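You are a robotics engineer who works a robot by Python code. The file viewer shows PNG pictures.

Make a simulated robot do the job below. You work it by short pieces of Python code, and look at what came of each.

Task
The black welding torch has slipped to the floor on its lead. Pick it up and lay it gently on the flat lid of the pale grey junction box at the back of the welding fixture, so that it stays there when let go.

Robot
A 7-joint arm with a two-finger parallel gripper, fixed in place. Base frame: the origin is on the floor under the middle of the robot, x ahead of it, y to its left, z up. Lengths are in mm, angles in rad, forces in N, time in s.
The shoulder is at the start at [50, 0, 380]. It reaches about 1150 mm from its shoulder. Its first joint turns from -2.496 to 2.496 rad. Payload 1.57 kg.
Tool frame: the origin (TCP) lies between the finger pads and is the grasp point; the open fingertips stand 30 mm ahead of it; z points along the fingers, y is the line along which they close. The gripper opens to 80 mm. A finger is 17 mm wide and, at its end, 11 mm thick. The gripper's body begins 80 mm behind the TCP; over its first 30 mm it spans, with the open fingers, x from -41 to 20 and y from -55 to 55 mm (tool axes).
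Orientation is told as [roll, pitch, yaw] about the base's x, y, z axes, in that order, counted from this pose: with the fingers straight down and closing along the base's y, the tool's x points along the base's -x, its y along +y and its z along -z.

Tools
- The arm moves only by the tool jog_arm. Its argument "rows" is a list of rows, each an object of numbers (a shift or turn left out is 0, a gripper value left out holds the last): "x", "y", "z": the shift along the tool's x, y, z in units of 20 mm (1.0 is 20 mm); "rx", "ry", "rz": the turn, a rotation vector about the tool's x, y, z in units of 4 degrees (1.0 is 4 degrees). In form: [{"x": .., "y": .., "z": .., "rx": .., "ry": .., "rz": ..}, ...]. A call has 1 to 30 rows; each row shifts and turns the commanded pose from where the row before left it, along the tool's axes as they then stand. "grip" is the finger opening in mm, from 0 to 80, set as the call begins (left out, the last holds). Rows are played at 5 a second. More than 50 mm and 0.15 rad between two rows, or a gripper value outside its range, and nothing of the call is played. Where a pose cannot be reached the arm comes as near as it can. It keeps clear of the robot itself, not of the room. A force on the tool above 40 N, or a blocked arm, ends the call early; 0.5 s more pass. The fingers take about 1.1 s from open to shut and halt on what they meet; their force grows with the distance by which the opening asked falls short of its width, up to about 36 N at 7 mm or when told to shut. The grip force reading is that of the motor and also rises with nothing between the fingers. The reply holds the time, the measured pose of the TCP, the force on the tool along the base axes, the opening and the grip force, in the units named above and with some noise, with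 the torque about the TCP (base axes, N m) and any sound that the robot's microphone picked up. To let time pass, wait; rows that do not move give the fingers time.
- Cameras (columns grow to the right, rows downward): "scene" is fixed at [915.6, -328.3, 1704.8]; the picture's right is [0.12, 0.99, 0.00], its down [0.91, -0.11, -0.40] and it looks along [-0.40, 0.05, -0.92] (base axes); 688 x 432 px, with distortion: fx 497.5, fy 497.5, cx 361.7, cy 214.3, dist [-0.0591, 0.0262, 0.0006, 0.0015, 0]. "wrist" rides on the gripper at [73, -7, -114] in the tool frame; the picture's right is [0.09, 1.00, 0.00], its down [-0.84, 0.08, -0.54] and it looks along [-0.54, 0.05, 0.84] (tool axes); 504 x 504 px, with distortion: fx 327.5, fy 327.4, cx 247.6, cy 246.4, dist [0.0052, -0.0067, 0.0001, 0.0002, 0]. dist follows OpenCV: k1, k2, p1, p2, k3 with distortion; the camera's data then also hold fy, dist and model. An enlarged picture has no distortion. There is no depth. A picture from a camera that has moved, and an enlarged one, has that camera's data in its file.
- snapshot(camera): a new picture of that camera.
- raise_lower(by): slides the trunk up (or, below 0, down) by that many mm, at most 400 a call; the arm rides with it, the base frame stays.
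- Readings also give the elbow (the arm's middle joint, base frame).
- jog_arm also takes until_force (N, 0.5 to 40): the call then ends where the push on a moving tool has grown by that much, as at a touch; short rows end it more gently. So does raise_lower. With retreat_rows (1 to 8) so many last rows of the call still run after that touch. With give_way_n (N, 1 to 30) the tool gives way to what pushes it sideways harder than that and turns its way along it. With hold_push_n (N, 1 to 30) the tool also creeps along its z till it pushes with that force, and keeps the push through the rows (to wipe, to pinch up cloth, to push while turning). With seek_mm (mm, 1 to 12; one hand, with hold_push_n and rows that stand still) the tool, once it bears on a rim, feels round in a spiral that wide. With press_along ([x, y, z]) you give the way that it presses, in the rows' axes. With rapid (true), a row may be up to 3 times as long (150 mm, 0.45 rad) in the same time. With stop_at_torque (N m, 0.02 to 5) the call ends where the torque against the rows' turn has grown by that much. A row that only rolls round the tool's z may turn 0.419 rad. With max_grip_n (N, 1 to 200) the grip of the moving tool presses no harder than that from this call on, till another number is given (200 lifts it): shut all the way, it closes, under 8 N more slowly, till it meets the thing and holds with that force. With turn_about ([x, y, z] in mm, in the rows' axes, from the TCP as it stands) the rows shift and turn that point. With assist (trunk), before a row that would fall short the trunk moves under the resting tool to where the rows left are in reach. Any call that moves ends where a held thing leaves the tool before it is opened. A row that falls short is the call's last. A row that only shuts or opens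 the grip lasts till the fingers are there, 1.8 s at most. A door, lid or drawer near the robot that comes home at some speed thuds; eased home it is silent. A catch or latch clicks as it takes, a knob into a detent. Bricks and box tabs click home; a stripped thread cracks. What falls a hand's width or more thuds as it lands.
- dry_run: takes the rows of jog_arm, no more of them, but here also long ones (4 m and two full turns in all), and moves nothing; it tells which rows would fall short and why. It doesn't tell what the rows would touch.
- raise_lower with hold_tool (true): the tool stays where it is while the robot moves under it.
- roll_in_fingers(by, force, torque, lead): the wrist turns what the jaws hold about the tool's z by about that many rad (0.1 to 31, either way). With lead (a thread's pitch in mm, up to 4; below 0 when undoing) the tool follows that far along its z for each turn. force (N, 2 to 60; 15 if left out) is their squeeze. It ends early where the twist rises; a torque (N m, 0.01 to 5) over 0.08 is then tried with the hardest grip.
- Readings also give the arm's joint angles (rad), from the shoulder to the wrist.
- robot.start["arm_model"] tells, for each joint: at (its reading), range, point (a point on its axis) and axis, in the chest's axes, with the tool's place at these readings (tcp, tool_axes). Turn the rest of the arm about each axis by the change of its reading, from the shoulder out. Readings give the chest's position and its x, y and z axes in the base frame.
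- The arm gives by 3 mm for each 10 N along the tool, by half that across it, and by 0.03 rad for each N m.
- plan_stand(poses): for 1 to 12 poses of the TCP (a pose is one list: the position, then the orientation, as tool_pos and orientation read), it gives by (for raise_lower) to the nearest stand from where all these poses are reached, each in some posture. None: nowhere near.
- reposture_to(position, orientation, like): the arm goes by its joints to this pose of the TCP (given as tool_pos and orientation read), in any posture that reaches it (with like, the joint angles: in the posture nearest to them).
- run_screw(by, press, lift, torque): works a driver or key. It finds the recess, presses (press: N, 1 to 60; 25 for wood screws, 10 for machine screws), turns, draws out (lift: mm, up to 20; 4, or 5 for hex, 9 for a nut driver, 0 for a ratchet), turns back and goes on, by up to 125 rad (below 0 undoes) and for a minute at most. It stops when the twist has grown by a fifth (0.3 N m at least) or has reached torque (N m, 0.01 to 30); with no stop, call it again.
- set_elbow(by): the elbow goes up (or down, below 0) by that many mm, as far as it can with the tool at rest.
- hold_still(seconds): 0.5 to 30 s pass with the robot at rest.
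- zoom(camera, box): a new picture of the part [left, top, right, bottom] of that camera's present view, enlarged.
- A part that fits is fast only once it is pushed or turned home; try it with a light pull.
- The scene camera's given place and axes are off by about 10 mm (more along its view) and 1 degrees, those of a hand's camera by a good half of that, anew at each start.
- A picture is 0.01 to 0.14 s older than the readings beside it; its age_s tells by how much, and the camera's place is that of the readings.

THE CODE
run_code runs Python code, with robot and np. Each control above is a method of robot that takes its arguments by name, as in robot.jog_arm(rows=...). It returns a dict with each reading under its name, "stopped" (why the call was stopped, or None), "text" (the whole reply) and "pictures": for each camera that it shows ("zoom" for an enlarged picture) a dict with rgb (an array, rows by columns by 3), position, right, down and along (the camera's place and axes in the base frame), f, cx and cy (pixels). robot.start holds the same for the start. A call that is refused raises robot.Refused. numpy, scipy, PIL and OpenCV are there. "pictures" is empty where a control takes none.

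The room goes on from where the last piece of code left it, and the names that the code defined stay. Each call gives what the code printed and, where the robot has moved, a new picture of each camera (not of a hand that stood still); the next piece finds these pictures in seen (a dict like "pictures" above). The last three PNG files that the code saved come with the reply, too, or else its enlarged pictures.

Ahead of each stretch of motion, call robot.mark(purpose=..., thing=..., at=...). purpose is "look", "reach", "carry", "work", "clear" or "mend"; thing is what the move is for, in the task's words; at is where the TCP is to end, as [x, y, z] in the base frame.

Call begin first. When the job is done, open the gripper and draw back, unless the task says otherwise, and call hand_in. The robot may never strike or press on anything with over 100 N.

Request:
begin()

```text
The code runs in /workdir/runs/start0.
time: 0.0
tool_pos: [527.2, -94.4, 736.3]
orientation: [-0.001, 0.002, 0.002]
contact_force: [0.6, 0.2, -0.6]
moment: [-0.01, 0.01, 0.01]
gripper_width: 80.2
gripper_force: 0.1
joint angles: [0.307, 0.122, -0.054, 0.185, 0.112, 0.677, -0.22]
elbow: [293.8, -40.9, 964.9]
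trunk travel left (down, up): [-100.0, 110.0]
chest position: [0.5, 0.8, 464.8]
chest axes: [[1.0, 0.0, -0.0015], [0.0, 1.0, -0.0005], [0.0015, 0.0005, 1.0]]
at 0 s; pictures: scene, wrist
```

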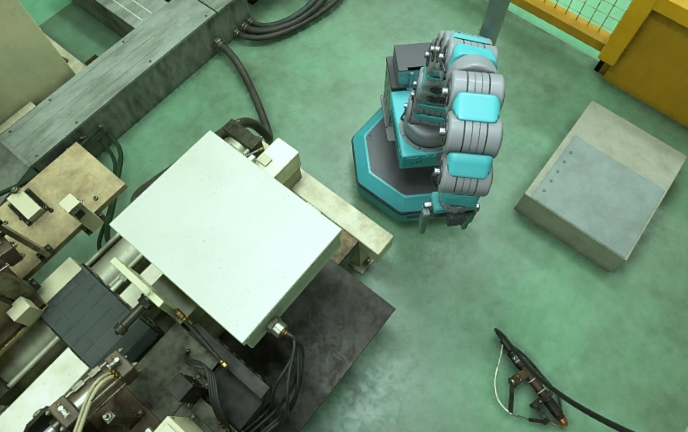

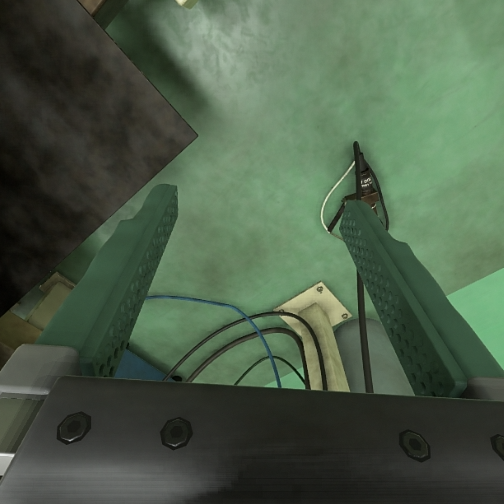

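```python
from PIL import Image
print(robot.start.keys())
for k,v in robot.start.items():
    if k!='pictures': print(k, v)
for k,p in robot.start['pictures'].items():
    print(k, {a:b for a,b in p.items() if a!='rgb'})
z1=robot.zoom(camera='scene', box=[470,310,650,432])
z2=robot.zoom(camera='scene', box=[90,100,410,380])
z3=robot.zoom(camera='wrist', box=[290,120,430,260])
for z in (z1,z2,z3):
    print({a:(b if a!='rgb' else b.shape) for a,b in z['pictures']['zoom'].items()})
```

```text
dict_keys(['stopped', 'text', 'time', 'tool_pos', 'orientation', 'contact_force', 'moment', 'gripper_width', 'gripper_force', 'joint angles', 'elbow', 'trunk travel left (down, up)', 'chest position', 'chest axes', 'pictures', 'arm_model'])
stopped None
text time: 0.0
tool_pos: [527.2, -94.4, 736.3]
orientation: [-0.001, 0.002, 0.002]
contact_force: [0.6, 0.2, -0.6]
moment: [-0.01, 0.01, 0.01]
gripper_width: 80.2
gripper_force: 0.1
joint angles: [0.307, 0.122, -0.054, 0.185, 0.112, 0.677, -0.22]
elbow: [293.8, -40.9, 964.9]
trunk travel left (down, up): [-100.0, 110.0]
chest position: [0.5, 0.8, 464.8]
chest axes: [[1.0, 0.0, -0.0015], [0.0, 1.0, -0.0005], [0.0015, 0.0005, 1.0]]
time 0.0
tool_pos [527.2, -94.4, 736.3]
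orientation [-0.001, 0.002, 0.002]
contact_force [0.6, 0.2, -0.6]
moment [-0.01, 0.01, 0.01]
gripper_width 80.2
gripper_force 0.1
joint angles [0.307, 0.122, -0.054, 0.185, 0.112, 0.677, -0.22]
elbow [293.8, -40.9, 964.9]
trunk travel left (down, up) [-100.0, 110.0]
chest position [0.5, 0.8, 464.8]
chest axes [[1.0, 0.0, -0.0015], [0.0, 1.0, -0.0005], [0.0015, 0.0005, 1.0]]
arm_model {'at': [0.30683, 0.12165, -0.05376, 0.18553, 0.11188, 0.67649, -0.21956], 'range': [[-2.46091, 2.46091], [-0.41888, 0.64577], [-0.62832, 0.62832], [-0.29671, 0.64577], [-2.86234, 2.86234], [-0.68068, 0.68068], [-3.00197, 3.00197]], 'point': [[49.4, -0.2, -84.7], [74.0, -8.2, 141.7], [123.9, -20.1, 276.1], [292.9, -43.4, 500.3], [355.9, -57.4, 532.2], [523.8, -94.6, 488.8], [523.9, -94.6, 428.8]], 'axis': [[0.0015, 0.0005, -1.0], [0.9061, 2.8599, 0.0029], [1.7821, -0.5639, -0.7115], [1.0556, 3.8377, -0.3976], [0.8746, -0.1945, 0.4442], [0.6505, 2.9286, 0.0017], [0.0014, 0.0003, -1.0]], 'slides': [False, False, False, False, False, False, False], 'tcp': [524.1, -94.6, 273.8], 'tool_axes': [[-1.0, -0.001, -0.0014], [-0.001, 1.0, 0.0003], [0.0014, 0.0003, -1.0]]}
scene {'position': array([ 915.6, -328.3, 1704.8]), 'right': array([0.1247, 0.9922, 0.    ]), 'down': array([ 0.9101, -0.1144, -0.3982]), 'along': array([-0.3951,  0.0497, -0.9173]), 'f': 497.5, 'cx': 361.7, 'cy': 214.3, 'fy': 497.5, 'dist': array([-0.0591,  0.0262,  0.0006,  0.0015,  0.    ]), 'model': 'radial', 'age_s': 0.045}
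wrist {'position': array([ 454.6, -100.3,  850.3]), 'right': array([-9.230e-02,  9.958e-01, -7.000e-04]), 'down': array([0.8383, 0.0781, 0.5396]), 'along': array([ 0.5373,  0.0492, -0.8419]), 'f': 327.5, 'cx': 247.6, 'cy': 246.4, 'fy': 327.4, 'dist': array([ 0.0052, -0.0067,  0.0001,  0.0002,  0.    ]), 'model': 'radial', 'age_s': 0.021}
{'position': array([ 915.6, -328.3, 1704.8]), 'right': array([0.1247, 0.9922, 0.    ]), 'down': array([ 0.9101, -0.1144, -0.3982]), 'along': array([-0.3951,  0.0497, -0.9173]), 'f': 1703.9, 'cx': -346.5, 'cy': -329.1, 'age_s': 0.045, 'rgb': (433, 688, 3)}
{'position': array([ 915.6, -328.3, 1704.8]), 'right': array([0.1247, 0.9922, 0.    ]), 'down': array([ 0.9101, -0.1144, -0.3982]), 'along': array([-0.3951,  0.0497, -0.9173]), 'f': 753.3, 'cx': 517.7, 'cy': 176.8, 'age_s': 0.045, 'rgb': (433, 688, 3)}
{'position': array([ 454.6, -100.3,  850.3]), 'right': array([-9.230e-02,  9.958e-01, -7.000e-04]), 'down': array([0.8383, 0.0781, 0.5396]), 'along': array([ 0.5373,  0.0492, -0.8419]), 'f': 1179.2, 'cx': -152.4, 'cy': 455.0, 'age_s': 0.021, 'rgb': (504, 504, 3)}
at 0 s; pictures: 002_zoom.png, 003_zoom.png, 004_zoom.png
```

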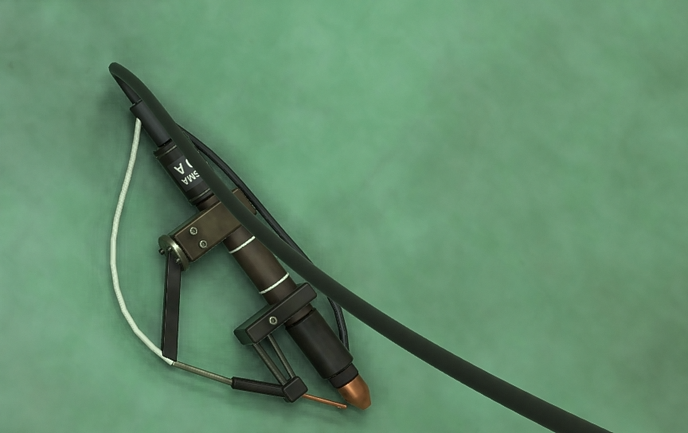

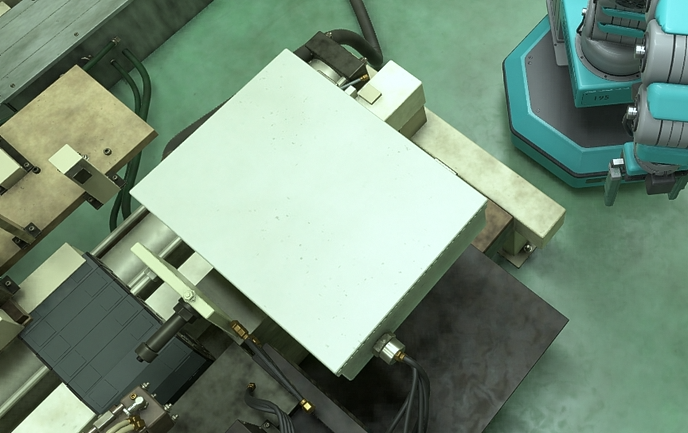

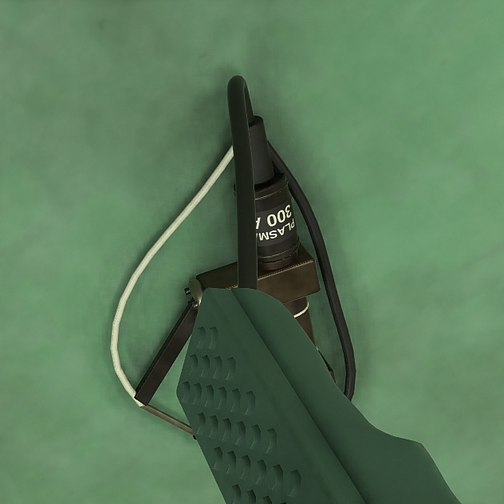

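```python
import cv2
from scipy.spatial.transform import Rotation as Rot
def ray(p,u,v):
    if 'dist' in p:
        K=np.array([[p['f'],0,p['cx']],[0,p.get('fy',p['f']),p['cy']],[0,0,1]])
        x,y=cv2.undistortPoints(np.array([[[u,v]]],float),K,np.array(p['dist'],float))[0,0]
    else:
        x=(u-p['cx'])/p['f']; y=(v-p['cy'])/p['f']
    d=np.array(p['right'])*x+np.array(p['down'])*y+np.array(p['along'])
    return np.array(p['position'],float), d/np.linalg.norm(d)
def onz(p,u,v,z):
    o,d=ray(p,u,v); return o+d*(z-o[2])/d[2]
def tri(*obs):
    A=np.zeros((3,3));b=np.zeros(3);rs=[]
    for p,u,v in obs:
        o,d=ray(p,u,v);M=np.eye(3)-np.outer(d,d);A+=M;b+=M@o;rs.append((o,M))
    X=np.linalg.solve(A,b)
    return X.round(1),[round(float(np.linalg.norm(M@(X-o))),1) for o,M in rs]
def proj(p,X):
    X=np.array(X,float)-p['position']
    x=X@p['right'];y=X@p['down'];z=X@p['along']
    x/=z;y/=z
    if 'dist' in p:
        k1,k2,p1,p2,k3=p['dist'];r2=x*x+y*y;s=1+k1*r2+k2*r2*r2+k3*r2**3
        x,y=x*s+2*p1*x*y+p2*(r2+2*x*x),y*s+p1*(r2+2*y*y)+2*p2*x*y
    return np.array([p['f']*x+p['cx'],p.get('fy',p['f'])*y+p['cy']])
S0=robot.start['pictures']['scene'];W0=robot.start['pictures']['wrist']
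Z1=z1['pictures']['zoom'];Z2=z2['pictures']['zoom'];Z3=z3['pictures']['zoom']
print('rear boot',tri((Z1,136,105),(Z3,256,119)))
print('loop apex',tri((Z1,114,64),(Z3,236,76)))
print('disc',tri((Z1,163,250),(Z3,187,293)))
print('white end',tri((Z1,170,361),(Z3,140,403)))
print('A text',tri((Z1,180,167),(Z3,256,221)))
print('plate corner',tri((S0,396,309),(W0,199,134)))
print('nozzle',onz(Z1,366,407,20),'rear',onz(Z1,136,105,20))
for z in (400,500,600,700,800):
    print(z,[onz(Z2,u,v,z).round() [:2] for u,v in [(287,48),(487,199),(338,375),(129,192)]])
Image.fromarray(S0['rgb']).resize((1376,864),Image.LANCZOS).save('s0.png')
Image.fromarray(W0['rgb']).resize((1008,1008),Image.LANCZOS).save('w0.png')
```

```text
rear boot (array([692.9, 207.2, -32. ]), [20.9, 20.9])
loop apex (array([656. , 181.2,  -6.5]), [14.8, 14.8])
disc (array([833.6, 194.3, -27.4]), [16.0, 16.0])
white end (array([932. , 174.9, -17. ]), [17.1, 17.1])
A text (array([760.7, 222.8,  -3.6]), [16.5, 16.5])
plate corner (array([ 606.2, -180.4,  247.4]), [7.2, 7.2])
nozzle [993.26578098 313.82795833  20.        ] rear [704.04108448 170.35115161  20.        ]
400 [array([  11., -689.]), array([ 391., -320.]), array([ 679., -605.]), array([ 294., -983.])]
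500 [array([  80., -661.]), array([ 431., -321.]), array([ 697., -584.]), array([ 341., -933.])]
600 [array([ 149., -634.]), array([ 472., -321.]), array([ 715., -563.]), array([ 389., -883.])]
700 [array([ 219., -606.]), array([ 512., -322.]), array([ 733., -542.]), array([ 437., -833.])]
800 [array([ 288., -578.]), array([ 552., -323.]), array([ 751., -520.]), array([ 484., -783.])]
at 0 s; pictures: s0.png, w0.png
```

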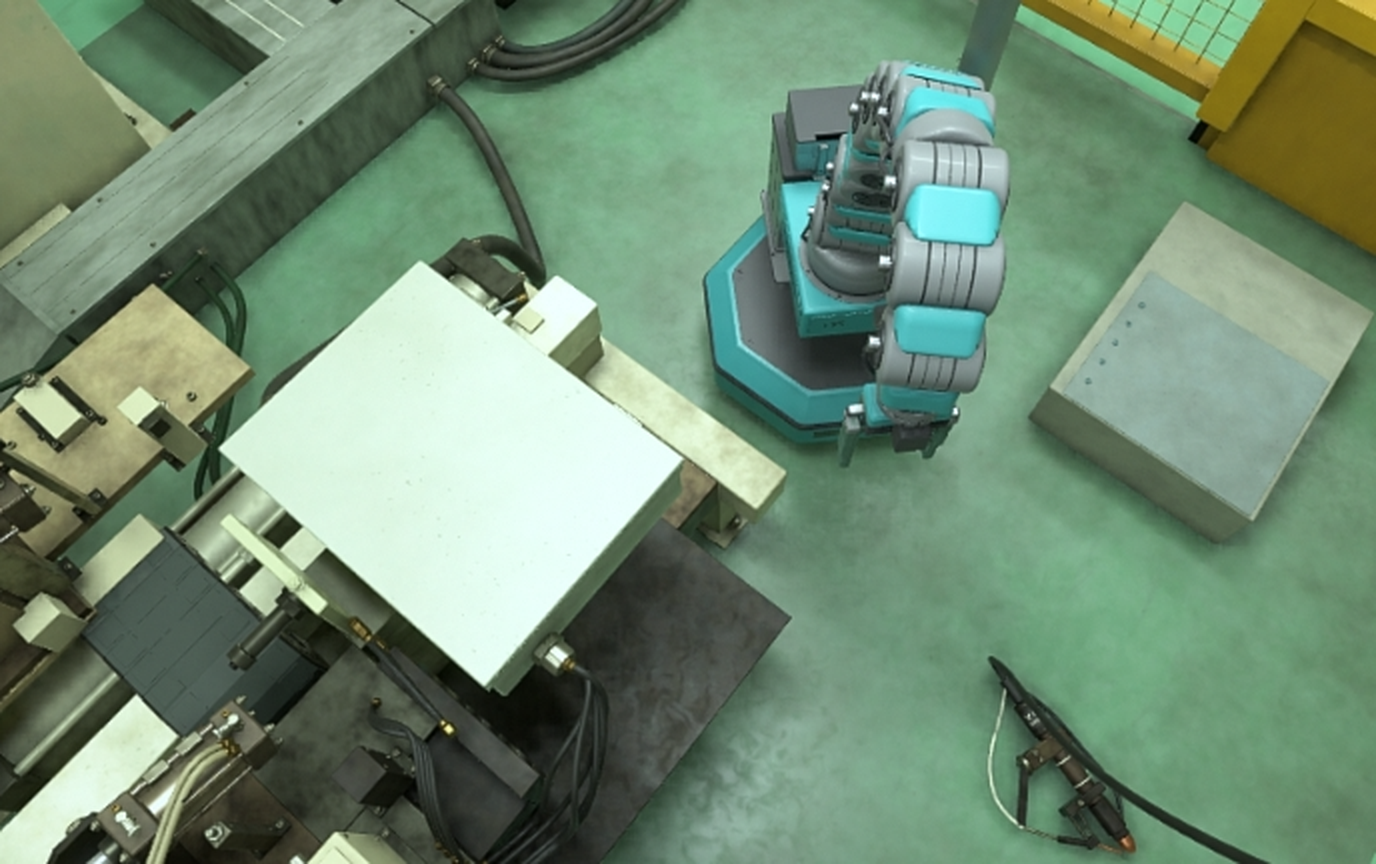

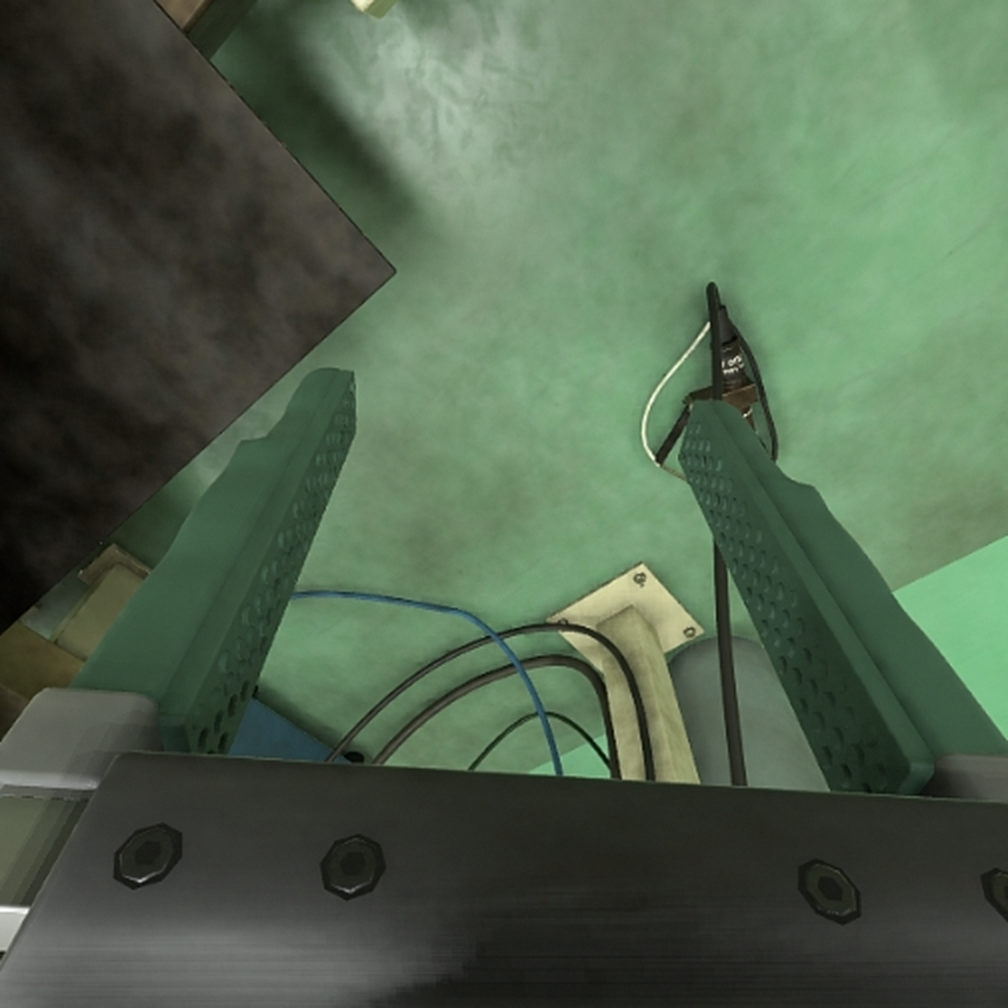

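```python
# lead points in the wrist picture (2x px /2)
wl=np.array([(712,288),(714,320),(717,360),(718,400),(720,540),(726,640),(733,720),(739,784)])/2
sl=np.array([(994,660),(1015,685),(1040,716),(1070,745),(1100,774),(1140,800),(1180,823),(1220,845),(1256,862)])/2
from scipy.interpolate import interp1d
t=np.linspace(0,1,400)
wi=interp1d(np.linspace(0,1,len(wl)),wl,axis=0)(t)
for u,v in sl:
    best=min(((tri((S0,u,v),(W0,a,b))[1][0],a,b) for a,b in wi))
    print((u,v),np.round(best,1),tri((S0,u,v),(W0,best[1],best[2]))[0])
print(robot.plan_stand(poses=[[850,250,30,0,0,0.4],[850,250,300,0,0,0.4],[480,-560,750,0,0,-0.6]]))
z4=robot.zoom(camera='wrist', box=[250,250,450,420])
z5=robot.zoom(camera='scene', box=[220,200,400,370])
z6=robot.zoom(camera='scene', box=[490,335,580,432])
```

```text
(np.float64(497.0), np.float64(330.0)) [ 14.3 356.  144. ] [662.5 183.9  -3.8]
(np.float64(507.5), np.float64(342.5)) [  4.6 356.  144. ] [ 694.3  241.3 -138.6]
(np.float64(520.0), np.float64(358.0)) [  0.  357.5 166.7] [ 756.5  263.3 -121.8]
(np.float64(535.0), np.float64(372.5)) [  0.  359.4 230.7] [828.3 208.8 153.7]
(np.float64(550.0), np.float64(387.0)) [1.000e-01 3.617e+02 2.989e+02] [880.2 171.6 347.5]
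(np.float64(570.0), np.float64(400.0)) [  0.6 369.5 392. ] [918.4 140.8 531.2]
(np.float64(590.0), np.float64(411.5)) [ 14.6 369.5 392. ] [951.3 172.  512. ]
(np.float64(610.0), np.float64(422.5)) [ 29.  369.5 392. ] [982.9 202.4 494.7]
(np.float64(628.0), np.float64(431.0)) [ 42.7 369.5 392. ] [1008.   228.3  482.7]
{'stopped': None, 'text': 'by: None', 'by': None, 'pictures': {}}
at 0 s; pictures: scene, wrist, 006_zoom.png, 007_zoom.png, 008_zoom.png
```

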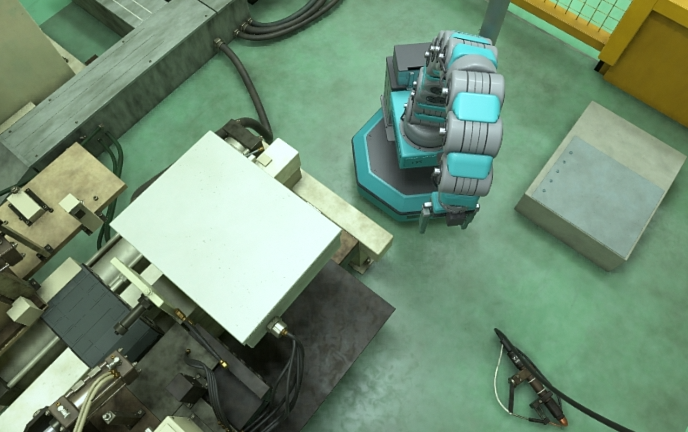

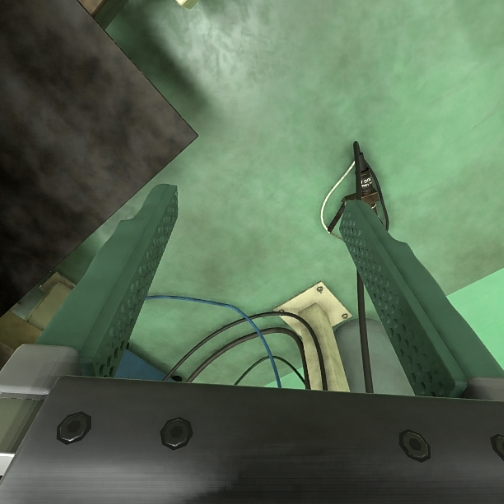

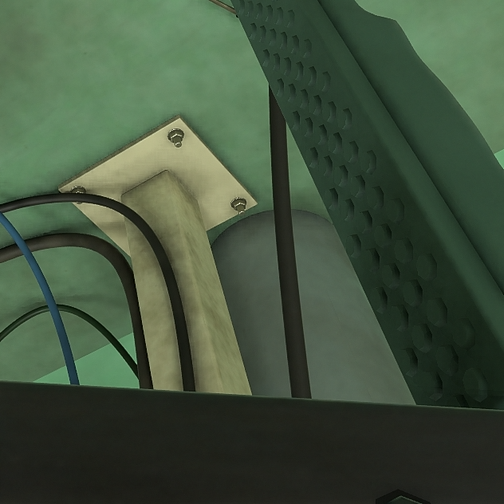

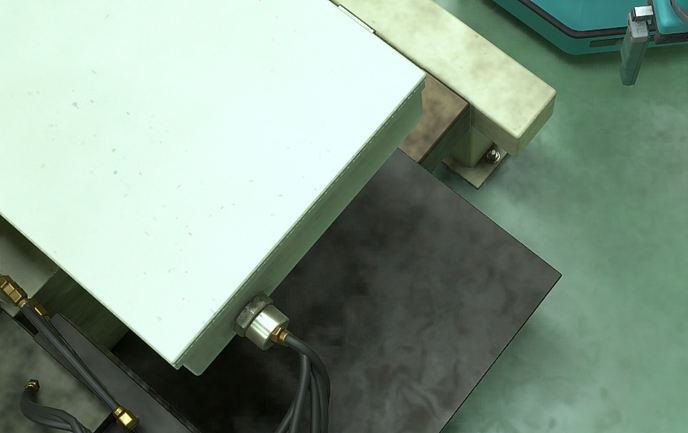

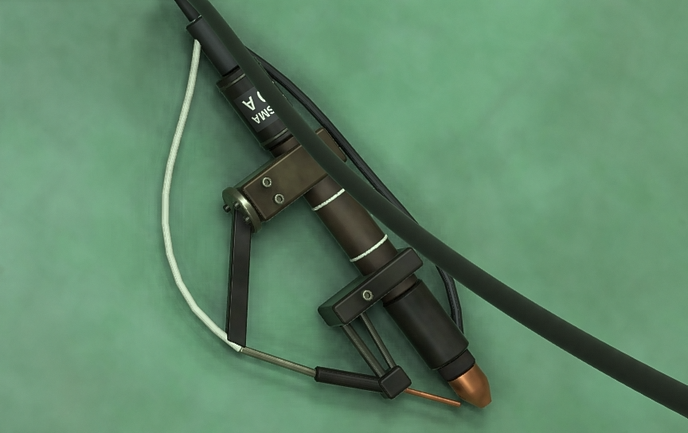

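```python
for pose in [[850,250,30,0,0,0.45],[850,250,300,0,0,0.45],[850,250,30,0,-0.3,0.45],[850,250,30,0,-0.6,0.45],[850,250,30,0,0,0.45-np.pi],[480,-560,750,0,0,-0.6],[480,-560,650,0,0,-0.6],[480,-560,850,0,0,-0.6],[480,-560,950,0,0,-0.6],[480,-560,850,0,-0.4,-0.6],[480,-560,950,0,-0.4,-0.6]]:
    print(pose, robot.plan_stand(poses=[pose])['text'])
```

```text
[850, 250, 30, 0, 0, 0.45] by: None
[850, 250, 300, 0, 0, 0.45] by: None
[850, 250, 30, 0, -0.3, 0.45] by: None
[850, 250, 30, 0, -0.6, 0.45] by: 0.0
[850, 250, 30, 0, 0, -2.691592653589793] by: None
[480, -560, 750, 0, 0, -0.6] by: None
[480, -560, 650, 0, 0, -0.6] by: None
[480, -560, 850, 0, 0, -0.6] by: None
[480, -560, 950, 0, 0, -0.6] by: None
[480, -560, 850, 0, -0.4, -0.6] by: None
[480, -560, 950, 0, -0.4, -0.6] by: None
at 0 s; pictures: scene, wrist
```

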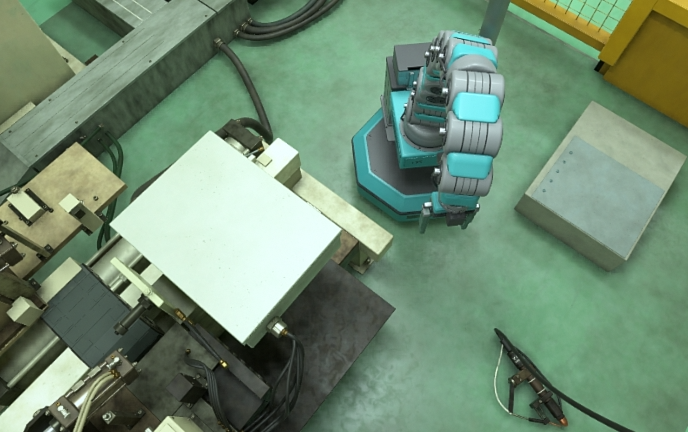

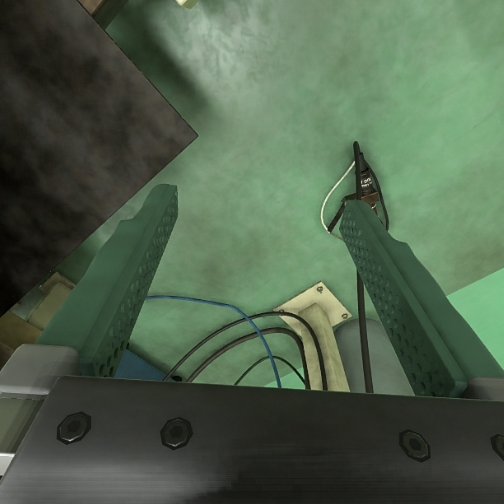

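```python
import time
from scipy.optimize import least_squares
AM=robot.start['arm_model']
q0=np.array(AM['at']);RNG=np.array(AM['range']);PT=np.array(AM['point']);AX=np.array(AM['axis'])
CH=np.array(robot.start['chest position']);CA=np.array(robot.start['chest axes']).T
TCP0=np.array(AM['tcp']);TA0=np.array(AM['tool_axes']).T
R0=np.diag([-1.,1,-1])
def o2R(o): return Rot.from_euler('xyz',o).as_matrix()@R0
def R2o(R): return Rot.from_matrix(R@R0.T).as_euler('xyz')
def fk(q,h=0,pts=False):
    R=np.eye(3);t=np.zeros(3);P=[]
    for i in range(7):
        P.append(R@PT[i]+t)
        Ri=Rot.from_rotvec(AX[i]*(q[i]-q0[i])).as_matrix()
        t=t+R@(PT[i]-Ri@PT[i]);R=R@Ri
    c=CH+[0,0,h]
    p=CA@(R@TCP0+t)+c
    if pts: return [CA@x+c for x in P]+[p]
    return p,CA@R@TA0
def ik(p,R,h=0,qi=None):
    qi=q0 if qi is None else qi
    def f(q):
        a,B=fk(q,h)
        return np.r_[a-p,300*Rot.from_matrix(B@R.T).as_rotvec(),0.5*(q-qi)]
    s=least_squares(f,np.clip(qi,RNG[:,0]+1e-4,RNG[:,1]-1e-4),bounds=(RNG[:,0],RNG[:,1]))
    return s.x,np.linalg.norm(s.fun[:3]),np.linalg.norm(s.fun[3:6])/300
print(fk(q0))
for h in (-100,0,110):
  for pit in (0,-.2,-.3,-.4,-.5,-.6,-.8,-1.0):
    q,e,r=ik(np.array([850,250,25]),o2R([0,pit,0.45]),h)
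    print(h,pit,q.round(2),round(e,1),round(r,3))
for h in (0,110):
 for z in (650,750,850,950):
  for pit in (0,-.3,-.6,-.9):
    q,e,r=ik(np.array([480,-530,z]),o2R([0,pit,-0.8]),h)
    print(h,z,pit,q.round(2),round(e,1),round(r,3))
```

```text
(array([525.0107 , -93.6631 , 737.86115]), array([[-1.00000210e+00, -9.99550000e-04, -1.00000000e-04],
       [-1.00070000e-03,  1.00000015e+00, -2.00000000e-04],
       [ 1.00500000e-04, -1.98500000e-04, -1.00000225e+00]]))
-100 0 [-0.28  0.58 -0.01 -0.08 -0.    0.48 -0.15] 143.1 0.277
-100 -0.2 [-0.27  0.59 -0.01 -0.08  0.03  0.43 -0.16] 122.0 0.208
-100 -0.3 [-0.27  0.59 -0.01 -0.08  0.04  0.41 -0.17] 112.3 0.176
-100 -0.4 [-0.26  0.6  -0.01 -0.08  0.06  0.38 -0.18] 103.2 0.146
-100 -0.5 [-0.26  0.6  -0.01 -0.08  0.08  0.35 -0.19] 95.0 0.118
-100 -0.6 [-0.25  0.61 -0.   -0.08  0.11  0.32 -0.21] 87.7 0.093
-100 -0.8 [-0.23  0.62 -0.   -0.08  0.17  0.26 -0.27] 77.0 0.053
-100 -1.0 [-0.21  0.64 -0.01 -0.08  0.27  0.19 -0.35] 72.8 0.043
0 0 [-0.28  0.62 -0.01 -0.08 -0.01  0.44 -0.15] 178.2 0.305
0 -0.2 [-0.27  0.63 -0.01 -0.08  0.02  0.39 -0.16] 160.4 0.232
0 -0.3 [-0.27  0.63 -0.01 -0.08  0.04  0.36 -0.17] 152.6 0.198
0 -0.4 [-0.26  0.64 -0.01 -0.08  0.06  0.33 -0.18] 145.5 0.165
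0 -0.5 [-0.25  0.64 -0.01 -0.08  0.08  0.31 -0.2 ] 139.4 0.134
0 -0.6 [-0.25  0.65 -0.01 -0.08  0.1   0.28 -0.22] 134.3 0.104
0 -0.8 [-0.24  0.65 -0.01 -0.06  0.16  0.21 -0.27] 128.7 0.055
0 -1.0 [-0.22  0.65 -0.02 -0.04  0.2   0.14 -0.31] 128.7 0.087
110 0 [-0.28  0.65 -0.01 -0.07 -0.01  0.38 -0.15] 230.5 0.327
110 -0.2 [-0.27  0.65 -0.01 -0.06  0.02  0.33 -0.17] 217.8 0.241
110 -0.3 [-0.27  0.65 -0.01 -0.05  0.04  0.3  -0.18] 212.7 0.198
110 -0.4 [-0.26  0.65 -0.01 -0.04  0.06  0.28 -0.19] 208.5 0.157
110 -0.5 [-0.26  0.65 -0.01 -0.04  0.08  0.25 -0.21] 205.3 0.118
110 -0.6 [-0.26  0.65 -0.01 -0.03  0.1   0.22 -0.23] 203.1 0.082
110 -0.8 [-0.25  0.65 -0.01 -0.02  0.13  0.17 -0.25] 201.7 0.069
110 -1.0 [-0.24  0.65 -0.02 -0.    0.09  0.11 -0.19] 204.2 0.143
0 650 0 [ 0.91  0.28 -0.01  0.03  0.02  0.68 -0.09] 37.6 0.125
0 650 -0.3 [ 0.66  0.28  0.14 -0.   -0.16  0.65 -0.19] 0.0 0.0
0 650 -0.6 [ 0.69  0.21  0.15  0.17 -0.17  0.41 -0.14] 0.0 0.0
0 650 -0.9 [ 0.76  0.19  0.14  0.26 -0.1   0.21 -0.16] 0.0 0.0
0 750 0 [ 0.92  0.23 -0.01  0.04  0.02  0.68 -0.09] 65.6 0.223
0 750 -0.3 [ 0.93  0.25 -0.01 -0.    0.05  0.68 -0.08] 22.7 0.07
0 750 -0.6 [ 0.66  0.2   0.14  0.07 -0.18  0.54 -0.16] 0.0 0.0
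0 750 -0.9 [ 0.72  0.15  0.14  0.2  -0.15  0.32 -0.14] 0.0 0.0
0 850 0 [ 0.92  0.19 -0.01  0.05  0.03  0.68 -0.09] 98.8 0.337
0 850 -0.3 [ 0.93  0.21 -0.01  0.    0.06  0.68 -0.08] 57.1 0.179
0 850 -0.6 [ 0.93  0.23  0.   -0.06  0.08  0.68 -0.07] 15.2 0.04
0 850 -0.9 [ 0.65  0.15  0.14  0.09 -0.17  0.47 -0.16] 0.0 0.0
0 950 0 [ 0.92  0.16 -0.01  0.04  0.03  0.68 -0.09] 136.6 0.461
0 950 -0.3 [ 0.93  0.17 -0.01 -0.    0.06  0.68 -0.07] 96.6 0.299
0 950 -0.6 [ 0.93  0.19  0.   -0.06  0.08  0.68 -0.06] 57.4 0.151
0 950 -0.9 [ 0.93  0.2   0.01 -0.08  0.1   0.64 -0.06] 16.7 0.039
110 650 0 [ 0.91  0.35 -0.01  0.    0.01  0.68 -0.09] 14.1 0.044
110 650 -0.3 [ 0.64  0.29  0.17  0.1  -0.18  0.51 -0.17] 0.0 0.0
110 650 -0.6 [ 0.71  0.25  0.16  0.22 -0.15  0.3  -0.14] 0.0 0.0
110 650 -0.9 [ 0.74  0.24  0.18  0.29 -0.08  0.11 -0.26] 0.0 0.0
110 750 0 [ 0.91  0.29 -0.01  0.03  0.02  0.68 -0.09] 35.1 0.117
110 750 -0.3 [ 0.65  0.28  0.15  0.02 -0.17  0.64 -0.19] 0.0 0.0
110 750 -0.6 [ 0.69  0.21  0.15  0.17 -0.17  0.4  -0.13] 0.0 0.0
110 750 -0.9 [ 0.76  0.19  0.14  0.26 -0.1   0.2  -0.17] 0.0 0.0
110 850 0 [ 0.92  0.24 -0.01  0.04  0.02  0.68 -0.09] 62.5 0.213
110 850 -0.3 [ 0.93  0.25 -0.01 -0.    0.05  0.68 -0.08] 19.5 0.06
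110 850 -0.6 [ 0.66  0.2   0.14  0.08 -0.18  0.53 -0.16] 0.0 0.0
110 850 -0.9 [ 0.72  0.16  0.14  0.21 -0.14  0.31 -0.14] 0.0 0.0
110 950 0 [ 0.92  0.2  -0.01  0.05  0.03  0.68 -0.09] 95.3 0.325
110 950 -0.3 [ 0.93  0.21 -0.01  0.    0.06  0.68 -0.08] 53.4 0.168
110 950 -0.6 [ 0.93  0.23  0.   -0.06  0.08  0.68 -0.07] 11.3 0.03
110 950 -0.9 [ 0.66  0.15  0.14  0.1  -0.17  0.45 -0.16] 0.0 0.0
at 0 s; pictures: none, as the robot has not moved
```

```python
import io,contextlib
def ps(*poses):
    return robot.plan_stand(poses=[list(map(float,p)) for p in poses])['by']
for xy in ([800,225],[850,250],[880,265]):
    print(xy,[(pit,ps(xy+[25,0,pit,0.45])) for pit in (-.1,-.2,-.3,-.4,-.5,-.6,-.7,-.8)])
for z in (650,750,850):
    print(z,[(pit,ps([480,-530,z,0,pit,-0.8])) for pit in (-.2,-.3,-.4,-.5,-.6,-.7,-.8,-.9)])
```

```text
[800, 225] [(-0.1, -100.0), (-0.2, -100.0), (-0.3, 0.0), (-0.4, 0.0), (-0.5, 0.0), (-0.6, 0.0), (-0.7, 0.0), (-0.8, 0.0)]
[850, 250] [(-0.1, None), (-0.2, None), (-0.3, None), (-0.4, -100.0), (-0.5, 0.0), (-0.6, 0.0), (-0.7, 0.0), (-0.8, 0.0)]
[880, 265] [(-0.1, None), (-0.2, None), (-0.3, None), (-0.4, None), (-0.5, -100.0), (-0.6, -100.0), (-0.7, -100.0), (-0.8, -100.0)]
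650 [(-0.2, 100.0), (-0.3, 100.0), (-0.4, 100.0), (-0.5, 0.0), (-0.6, 0.0), (-0.7, 0.0), (-0.8, 0.0), (-0.9, 0.0)]
750 [(-0.2, 100.0), (-0.3, 100.0), (-0.4, 100.0), (-0.5, 100.0), (-0.6, 100.0), (-0.7, 100.0), (-0.8, 0.0), (-0.9, 0.0)]
850 [(-0.2, None), (-0.3, None), (-0.4, 100.0), (-0.5, 100.0), (-0.6, 100.0), (-0.7, 100.0), (-0.8, 100.0), (-0.9, 100.0)]
at 0 s; pictures: scene, wrist
```

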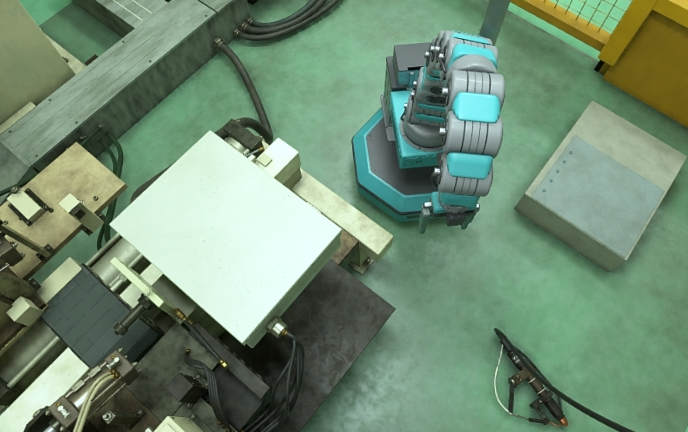

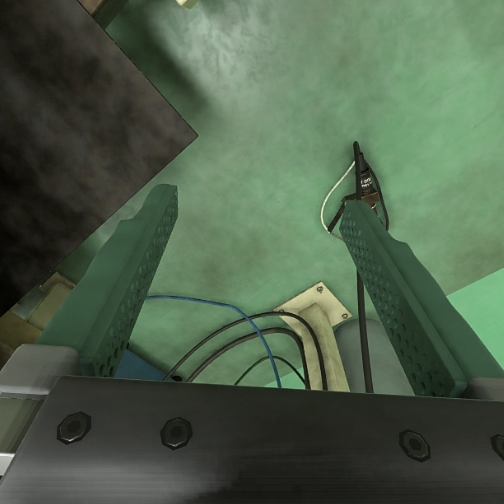

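```python
from scipy.spatial.transform import Slerp
from scipy.interpolate import CubicSpline
def Rt(yaw,roll,pit):
    return Rot.from_euler('z',yaw).as_matrix()@Rot.from_euler('x',roll).as_matrix()@Rot.from_euler('y',pit).as_matrix()@R0
def pose(r): return np.array(r['tool_pos'],float),o2R(r['orientation'])
def path_rows(start,wps,step=30,rstep=0.08,ease=True,n=None):
    Ps=np.array([start[0]]+[np.array(w[0],float) for w in wps]);Rs=Rot.from_matrix([start[1]]+[w[1] for w in wps])
    seg=[max(np.linalg.norm(Ps[i+1]-Ps[i])/step,(Rs[i].inv()*Rs[i+1]).magnitude()/rstep,1e-3) for i in range(len(wps))]
    s=np.r_[0,np.cumsum(seg)]
    cs=CubicSpline(s,Ps,bc_type='natural') if len(wps)>1 else interp1d(s,Ps,axis=0)
    rv=(Rs[0].inv()*Rs).as_rotvec()
    cr=CubicSpline(s,rv,bc_type='natural') if len(wps)>1 else interp1d(s,rv,axis=0)
    if n is None: n=int(np.ceil(s[-1]))+(2 if ease else 0)
    w=np.ones(n)
    if ease and n>=5: w[0]=w[-1]=0.33;w[1]=w[-2]=0.7
    u=np.r_[0,np.cumsum(w)]/w.sum()*s[-1];u[-1]=s[-1]
    rows=[];p,R=start;pts=[]
    for x in u[1:]:
        p2=cs(x);R2=(Rs[0]*Rot.from_rotvec(cr(x))).as_matrix()
        d=R.T@(p2-p)/20;r=np.degrees(Rot.from_matrix(R.T@R2).as_rotvec())/4
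        rows.append(dict(zip(('x','y','z','rx','ry','rz'),[round(float(v),4) for v in np.r_[d,r]])))
        p,R=p2,R2;pts.append(p2)
    return rows,np.array(pts)
print('barrel',onz(Z1,258,264,25),onz(Z1,258,264,35))
for roll in (0,-.15,-.3,-.45):
    print(roll,[(pit,ps(list([866,245,22])+list(R2o(Rt(0.46,roll,pit))))) for pit in (-.3,-.4,-.5,-.6,-.7)])
cur=pose(robot.start)
rows,pts=path_rows(cur,[([610,200,560],Rt(0.40,-0.1,-0.15))],step=35)
print(len(rows));print(robot.dry_run(rows=rows)['text'])
```

```text
barrel [861.40168608 247.41040425  25.        ] [861.7243335 243.9831486  35.       ]
0 [(-0.3, None), (-0.4, -100.0), (-0.5, -100.0), (-0.6, -100.0), (-0.7, 0.0)]
-0.15 [(-0.3, None), (-0.4, -100.0), (-0.5, -100.0), (-0.6, 0.0), (-0.7, 0.0)]
-0.3 [(-0.3, None), (-0.4, -100.0), (-0.5, -100.0), (-0.6, 0.0), (-0.7, 0.0)]
-0.45 [(-0.3, None), (-0.4, -100.0), (-0.5, -100.0), (-0.6, -100.0), (-0.7, 0.0)]
13
every row is in reach
at 0 s; pictures: scene, wrist
```

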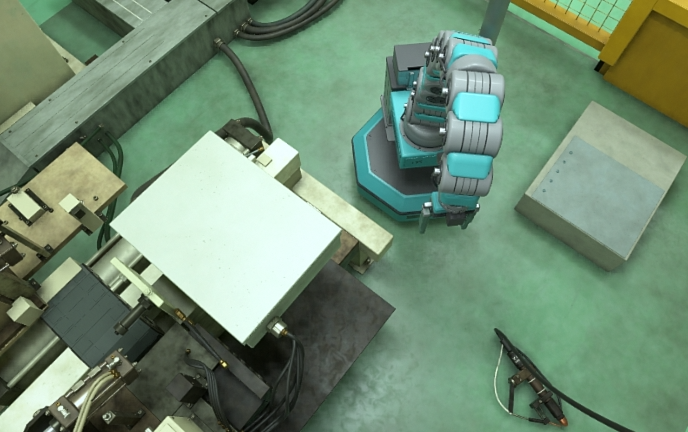

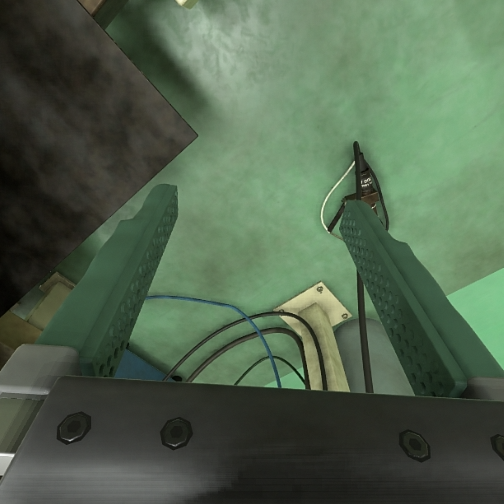

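```python
LOG=[robot.start]
robot.mark(purpose='reach',thing='black welding torch',at=[610,200,460])
r1=robot.jog_arm(rows=rows);LOG.append(r1);print(r1['text'])
W1=r1['pictures']['wrist']
r2=robot.raise_lower(by=r1['trunk travel left (down, up)'][0]);LOG.append(r2);print(r2['text'])
Image.fromarray(W1['rgb']).resize((1008,1008),Image.LANCZOS).save('w1.png')
W2=robot.snapshot(camera='wrist')['pictures']['wrist']
Image.fromarray(W2['rgb']).resize((1008,1008),Image.LANCZOS).save('w2.png')
```

```text
time: 3.9
tool_pos: [608.9, 202.1, 563.6]
orientation: [-0.103, -0.149, 0.417]
contact_force: [0.5, 0.4, 0.7]
moment: [0.02, -0.03, 0.0]
gripper_width: 80.2
gripper_force: 0.1
joint angles: [-0.072, 0.155, -0.236, 0.283, 0.339, 0.447, -0.131]
elbow: [337.3, 150.4, 881.7]
joints allow a turn about the tool's z of: [3.142, -2.967]
trunk travel left (down, up): [-100.0, 110.0]
chest position: [1.3, 0.3, 464.1]
chest axes: [[1.0, 0.0, -0.0018], [0.0, 1.0, -0.002], [0.0018, 0.002, 1.0]]
Traceback (most recent call last):
  File "code8", line 5, in <module>
    W1=r1['pictures']['wrist']
       ~~~~~~~~~~~~~~^^^^^^^^^
KeyError: 'wrist'
at 4 s; pictures: scene, wrist
```

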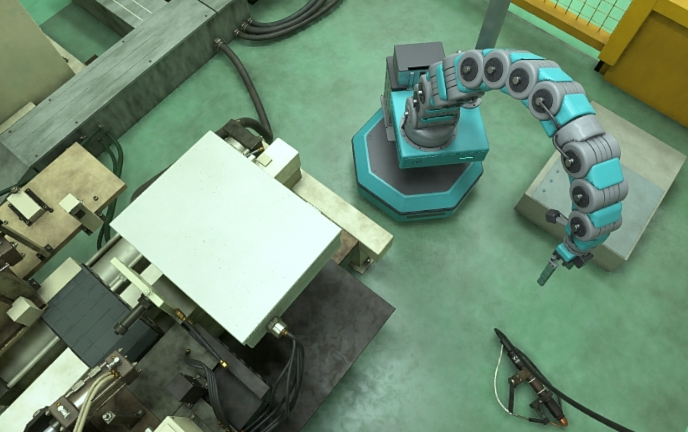

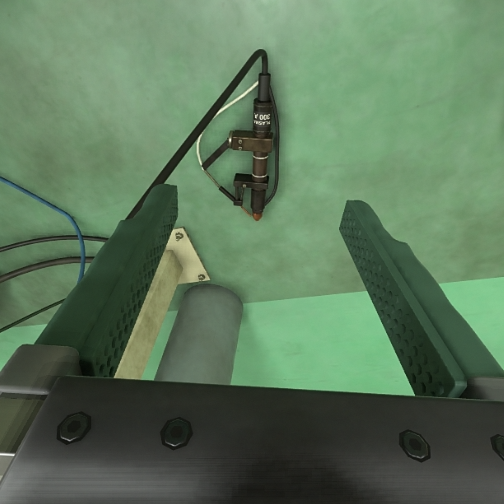

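```python
W1=seen['wrist'];S1=seen['scene']
Z7=robot.zoom(camera='wrist',box=[150,40,340,230])['pictures']['zoom']
Z8=robot.zoom(camera='wrist',box=[205,110,305,210])['pictures']['zoom']
Z9=robot.zoom(camera='scene',box=[510,190,640,300])['pictures']['zoom']
print({a:b for a,b in W1.items() if a!='rgb'})
```

```text
{'position': array([525.1, 168.3, 666.4]), 'right': array([-0.4695,  0.8753, -0.1164]), 'down': array([0.6314, 0.425 , 0.6488]), 'along': array([ 0.6172,  0.2311, -0.7521]), 'f': 327.5, 'cx': 247.6, 'cy': 246.4, 'fy': 327.4, 'dist': array([ 0.0052, -0.0067,  0.0001,  0.0002,  0.    ]), 'model': 'radial', 'age_s': 0.053}
at 4 s; pictures: 095_zoom.png, 096_zoom.png, 097_zoom.png
```

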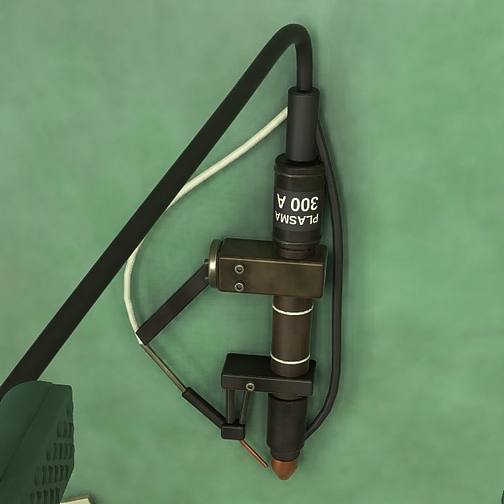

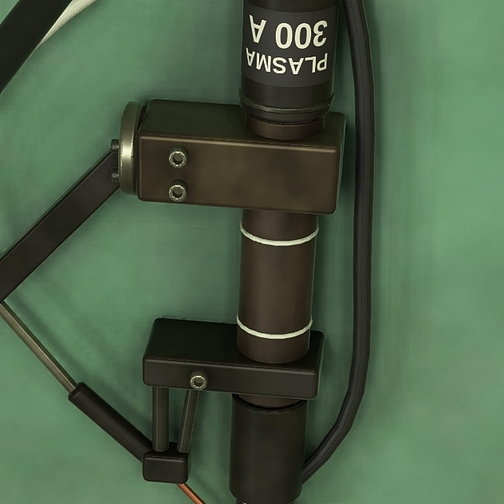

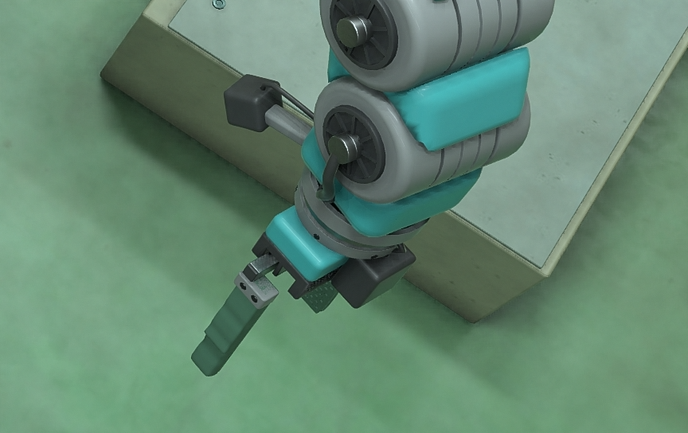

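```python
Z4=z4['pictures']['zoom'];Z5=z5['pictures']['zoom'];Z6=z6['pictures']['zoom']
def corr(p,kind,c):
    q=dict(p);B=np.array([p['right'],p['down'],p['along']]).T
    k=0 if kind=='s' else 6
    B2=B@Rot.from_rotvec(c[k:k+3]).as_matrix()
    q['position']=np.array(p['position'])+B@c[k+3:k+6]
    q['right'],q['down'],q['along']=B2.T
    return q
F={
'scr1':[('s',Z6,267,183),('w',Z8,178,158)],
'scr2':[('s',Z6,280,199),('w',Z8,177,192)],
'scr3':[('s',Z6,368,296),('w',Z8,198,381)],
'noz':[('s',Z6,485,404),('w',Z7,284,478)],
'white':[('s',Z6,241,349),('w',Z7,141,343),('w',Z3,140,403)],
'wire':[('s',Z6,460,404),('w',Z7,267,466)],
'A':[('s',Z6,249,103),('w',Z7,279,200)],
'boot':[('s',Z6,197,25),('w',Z7,304,92),('w',Z3,254,121)],
'bolt1':[('w',Z4,176,137),('w',W1,179,235)],
'bolt2':[('w',Z4,239,206),('w',W1,202,276)],
'pc':[('s',Z5,561,274),('w',W0,199,134)],
'300':[('w',Z7,304,203),('w',Z3,289,214)],
}
ZP={'white':(8,10),'bolt1':(20,10),'bolt2':(20,10)}
def ba(F,ZP={},extra=None,verbose=True):
    names=list(F);X0=[tri(*[(p,u,v) for k,p,u,v in F[n]])[0] for n in names]
    sig=np.r_[[0.012]*3,7,7,12,[0.007]*3,4,4,4]
    def f(x):
        c=x[:12];r=list(c/sig)
        for i,n in enumerate(names):
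            X=x[12+3*i:15+3*i]
            for k,p,u,v in F[n]:
                s=max(1.0,p['f']/(497.5 if k=='s' else 327.5)*0.7)
                r+=list((proj(corr(p,k,c),X)-[u,v])/s)
            if n in ZP: r.append((X[2]-ZP[n][0])/ZP[n][1])
        if extra: r+=list(extra(c))
        return np.array(r)
    s=least_squares(f,np.r_[np.zeros(12),np.ravel(X0)],x_scale='jac',loss='soft_l1')
    P={n:s.x[12+3*i:15+3*i] for i,n in enumerate(names)}
    if verbose:
        print('cost',s.cost,'c',s.x[:12].round(4))
        for n in names: print(n,P[n].round(1),[ (proj(corr(p,k,s.x[:12]),P[n])-[u,v]).round(1).tolist() for k,p,u,v in F[n]])
    return s.x[:12],P
C,P=ba(F,ZP)
# where the open fingertips should appear
def tips(r,w=80):
    p,R=pose(r);return [p+R@np.array([x,s*w/2,30]) for s in(-1,1) for x in(-8.5,8.5)]
print([proj(W1,t).round(1) for t in tips(r1)]);print([proj(corr(W1,'w',C),t).round(1) for t in tips(r1)])
print([proj(Z9,t).round(1) for t in tips(r1)]);print([proj(corr(Z9,'s',C),t).round(1) for t in tips(r1)])
```

```text
cost 6.405150180071512 c [ 1.0900e-02  8.2000e-03 -5.4000e-03  3.2451e+00 -1.1599e+00 -2.9350e-01
 -3.8000e-03 -1.1500e-02  1.0000e-03 -7.9120e-01  1.0378e+00  4.8300e-01]
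scr1 [808.9 212.2  45. ] [[-0.3, -0.1], [0.1, 0.2]]
scr2 [821.1 218.2  46.5] [[-0.6, -0.1], [0.3, 0.4]]
scr3 [894.2 265.2  44.8] [[-0.4, -0.0], [0.2, 0.3]]
noz [975.2 338.7  23.6] [[2.0, -0.2], [-0.6, -0.7]]
white [918.8 170.6  22. ] [[-1.5, 1.9], [0.1, -1.1], [2.5, 0.8]]
wire [973.  320.   22.5] [[0.3, -0.0], [-0.1, -0.1]]
A [750.8 213.9  41.2] [[-1.0, -0.2], [0.2, 0.3]]
boot [685.7 196.   22. ] [[0.2, -2.3], [0.9, 0.2], [-3.0, 1.3]]
bolt1 [1139.   188.8   16.7] [[0.2, -0.7], [-0.3, 0.4]]
bolt2 [1255.3  302.4   14. ] [[0.4, -1.1], [-0.6, 0.7]]
pc [ 598.2 -174.3  303.5] [[1.1, 0.3], [-0.4, -0.2]]
300 [738.9 228.9  53.9] [[0.2, -0.2], [-0.1, 0.6]]
[array([171.3, 223.3]), array([170.1, 191.9]), array([327.9, 235.8]), array([335.7, 206. ])]
[array([176.6, 220. ]), array([175.4, 188.5]), array([333.7, 232.4]), array([341.7, 202.2])]
[array([240.9, 342.9]), array([222.2, 321.8]), array([335.1, 285.6]), array([316.1, 265.3])]
[array([217.2, 369.2]), array([198.6, 348. ]), array([311. , 312.3]), array([292.2, 292. ])]
at 4 s; pictures: none, as the robot has not moved
```

```python
cw=lambda p:corr(p,'w',C); cs_=lambda p:corr(p,'s',C)
a=P['noz']-P['boot'];a[2]=0;a/=np.linalg.norm(a);yawT=np.arctan2(a[1],a[0]);nrm=np.array([-a[1],a[0],0])
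g1=tri((cw(Z8),279,229),(cs_(Z6),327,197));g2=tri((cw(Z8),275,320),(cs_(Z6),367,245));print(g1,g2,yawT)
G=(g1[0]+g2[0])/2;print('G',G)
def T(X): X=np.array(X)-[G[0],G[1],0];return np.array([X@a,X@nrm,X[2]]).round(1)
for n in P: print(n,T(P[n]))
print('barrel edges',T(onz(cw(Z8),240,270,23)),T(onz(cw(Z8),315,275,23)))
print('hose',[T(onz(cw(Z8),u,v,23)) for u,v in [(366,200),(364,280),(360,350)]],[T(onz(cs_(Z6),u,v,23)) for u,v in [(365,175),(400,212)]])
print('hose z15',[T(onz(cw(Z8),u,v,12)) for u,v in [(366,200),(364,280),(360,350)]],[T(onz(cs_(Z6),u,v,12)) for u,v in [(365,175),(400,212)]])
print('block top',[T(onz(cw(Z8),u,v,45)) for u,v in [(140,140),(340,146),(336,213),(139,205)]])
print('clamp top',[T(onz(cw(Z8),u,v,45)) for u,v in [(145,362),(320,372),(318,398),(144,386)]])
sl=np.array([(1015,685),(1040,716),(1070,745),(1100,774),(1140,800),(1180,823),(1220,845),(1256,862)])/2
si=interp1d(np.linspace(0,1,len(sl)),sl,axis=0)(np.linspace(0,1,300))
L=[]
for u,v in [(296,32),(275,52),(250,85),(215,130),(170,187),(120,246),(70,307),(10,383)]:
    best=min(((tri((cw(Z7),u,v),(cw(W0),x,y))[1][0],x,y) for x,y in wi))
    X=tri((cw(Z7),u,v),(cw(W0),best[1],best[2]))[0]
    b2=min(((tri((cw(Z7),u,v),(cs_(S0),x,y))[1][0],x,y) for x,y in si))
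    X2=tri((cw(Z7),u,v),(cs_(S0),b2[1],b2[2]))[0]
    print((u,v),X,T(X),best[0],'|',X2,T(X2),b2[0]);L.append(X)
# further along, from scene and first wrist view
for u,v in sl[3:]:
    best=min(((tri((cs_(S0),u,v),(cw(W0),x,y))[1][0],x,y) for x,y in wi))
    X=tri((cs_(S0),u,v),(cw(W0),best[1],best[2]))[0];print(X,T(X),best[0])
```

```text
(array([823.3, 262.7,  23.9]), [1.4, 1.4]) (array([859.8, 281.8,  26.7]), [0.9, 0.9]) 0.4577681836732932
G [841.55 272.25  25.3 ]
scr1 [-55.8 -39.5  45. ]
scr2 [-42.2 -39.5  46.5]
scr3 [ 44.1 -29.5  44.8]
noz [149.3   0.5  23.6]
white [  24.4 -125.3   22. ]
wire [139.  -15.3  22.5]
A [-107.2  -12.2   41.2]
boot [-173.5    0.5   22. ]
bolt1 [ 229.9 -206.4   16.7]
bolt2 [ 384.5 -155.8   14. ]
pc [-415.7 -293.1  303.5]
300 [-111.2    6.5   53.9]
barrel edges [  1.1 -15.3  23. ] [ 0.5 16.8 23. ]
hose [array([-34.7,  35.4,  23. ]), array([ 1. , 37.6, 23. ]), array([34.4, 38.7, 23. ])] [array([-17.8,  33.2,  23. ]), array([16.4, 37.3, 23. ])]
hose z15 [array([-29.6,  35.2,  12. ]), array([ 6.6, 37.5, 12. ]), array([40.6, 38.6, 12. ])] [array([-16.6,  37.1,  12. ]), array([17.8, 41.2, 12. ])]
block top [array([-62.1, -54.7,  45. ]), array([-65.8,  23.8,  45. ]), array([-38.3,  24.3,  45. ]), array([-35. , -55.2,  45. ])]
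clamp top [array([ 36.7, -52.9,  45. ]), array([34.1, 22.9, 45. ]), array([46.9, 22.9, 45. ]), array([ 48.6, -53.3,  45. ])]
(296, 32) [654.9 172.9  43.3] [-211.3   -6.6   43.3] 1.7 | [677.3 192.6  16.5] [-182.5    1.1   16.5] 26.6
(275, 52) [662.4 166.8  74. ] [-207.3  -15.4   74. ] 0.0 | [684.2 184.1  49.8] [-180.1   -9.5   49.8] 23.4
(250, 85) [676.3 162.2 110.2] [-196.9  -25.7  110.2] 0.1 | [693.7 175.4  89.8] [-175.4  -21.5   89.8] 17.6
(215, 130) [693.2 156.  158.2] [-184.5  -38.7  158.2] 0.0 | [705.2 164.  142.4] [-170.2  -36.8  142.4] 10.6
(170, 187) [713.1 148.7 209.6] [-169.8  -54.1  209.6] 0.1 | [717.6 150.9 203.6] [-164.8  -54.1  203.6] 3.0
(120, 246) [731.9 140.6 259.6] [-156.5  -69.6  259.6] 0.5 | [732.9 140.3 256.5] [-155.8  -70.3  256.5] 0.1
(70, 307) [748.6 133.6 302.6] [-144.7  -83.3  302.6] 0.4 | [751.2 133.4 299.3] [-142.4  -84.6  299.3] 0.1
(10, 383) [768.9 126.7 349. ] [-129.5  -98.5  349. ] 0.0 | [771.3 126.2 346. ] [-127.6 -100.   346. ] 0.1
[873.5 109.1 565. ] [ -43.4 -160.5  565. ] 0.3
[908.5 140.1 544.3] [   1.7 -148.1  544.3] 13.7
[940.3 170.  526.9] [  43.4 -135.4  526.9] 27.9
[970.8 199.  511.6] [  83.6 -122.8  511.6] 42.5
[994.7 223.5 501.4] [ 115.8 -111.4  501.4] 56.2
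at 4 s; pictures: none, as the robot has not moved
```

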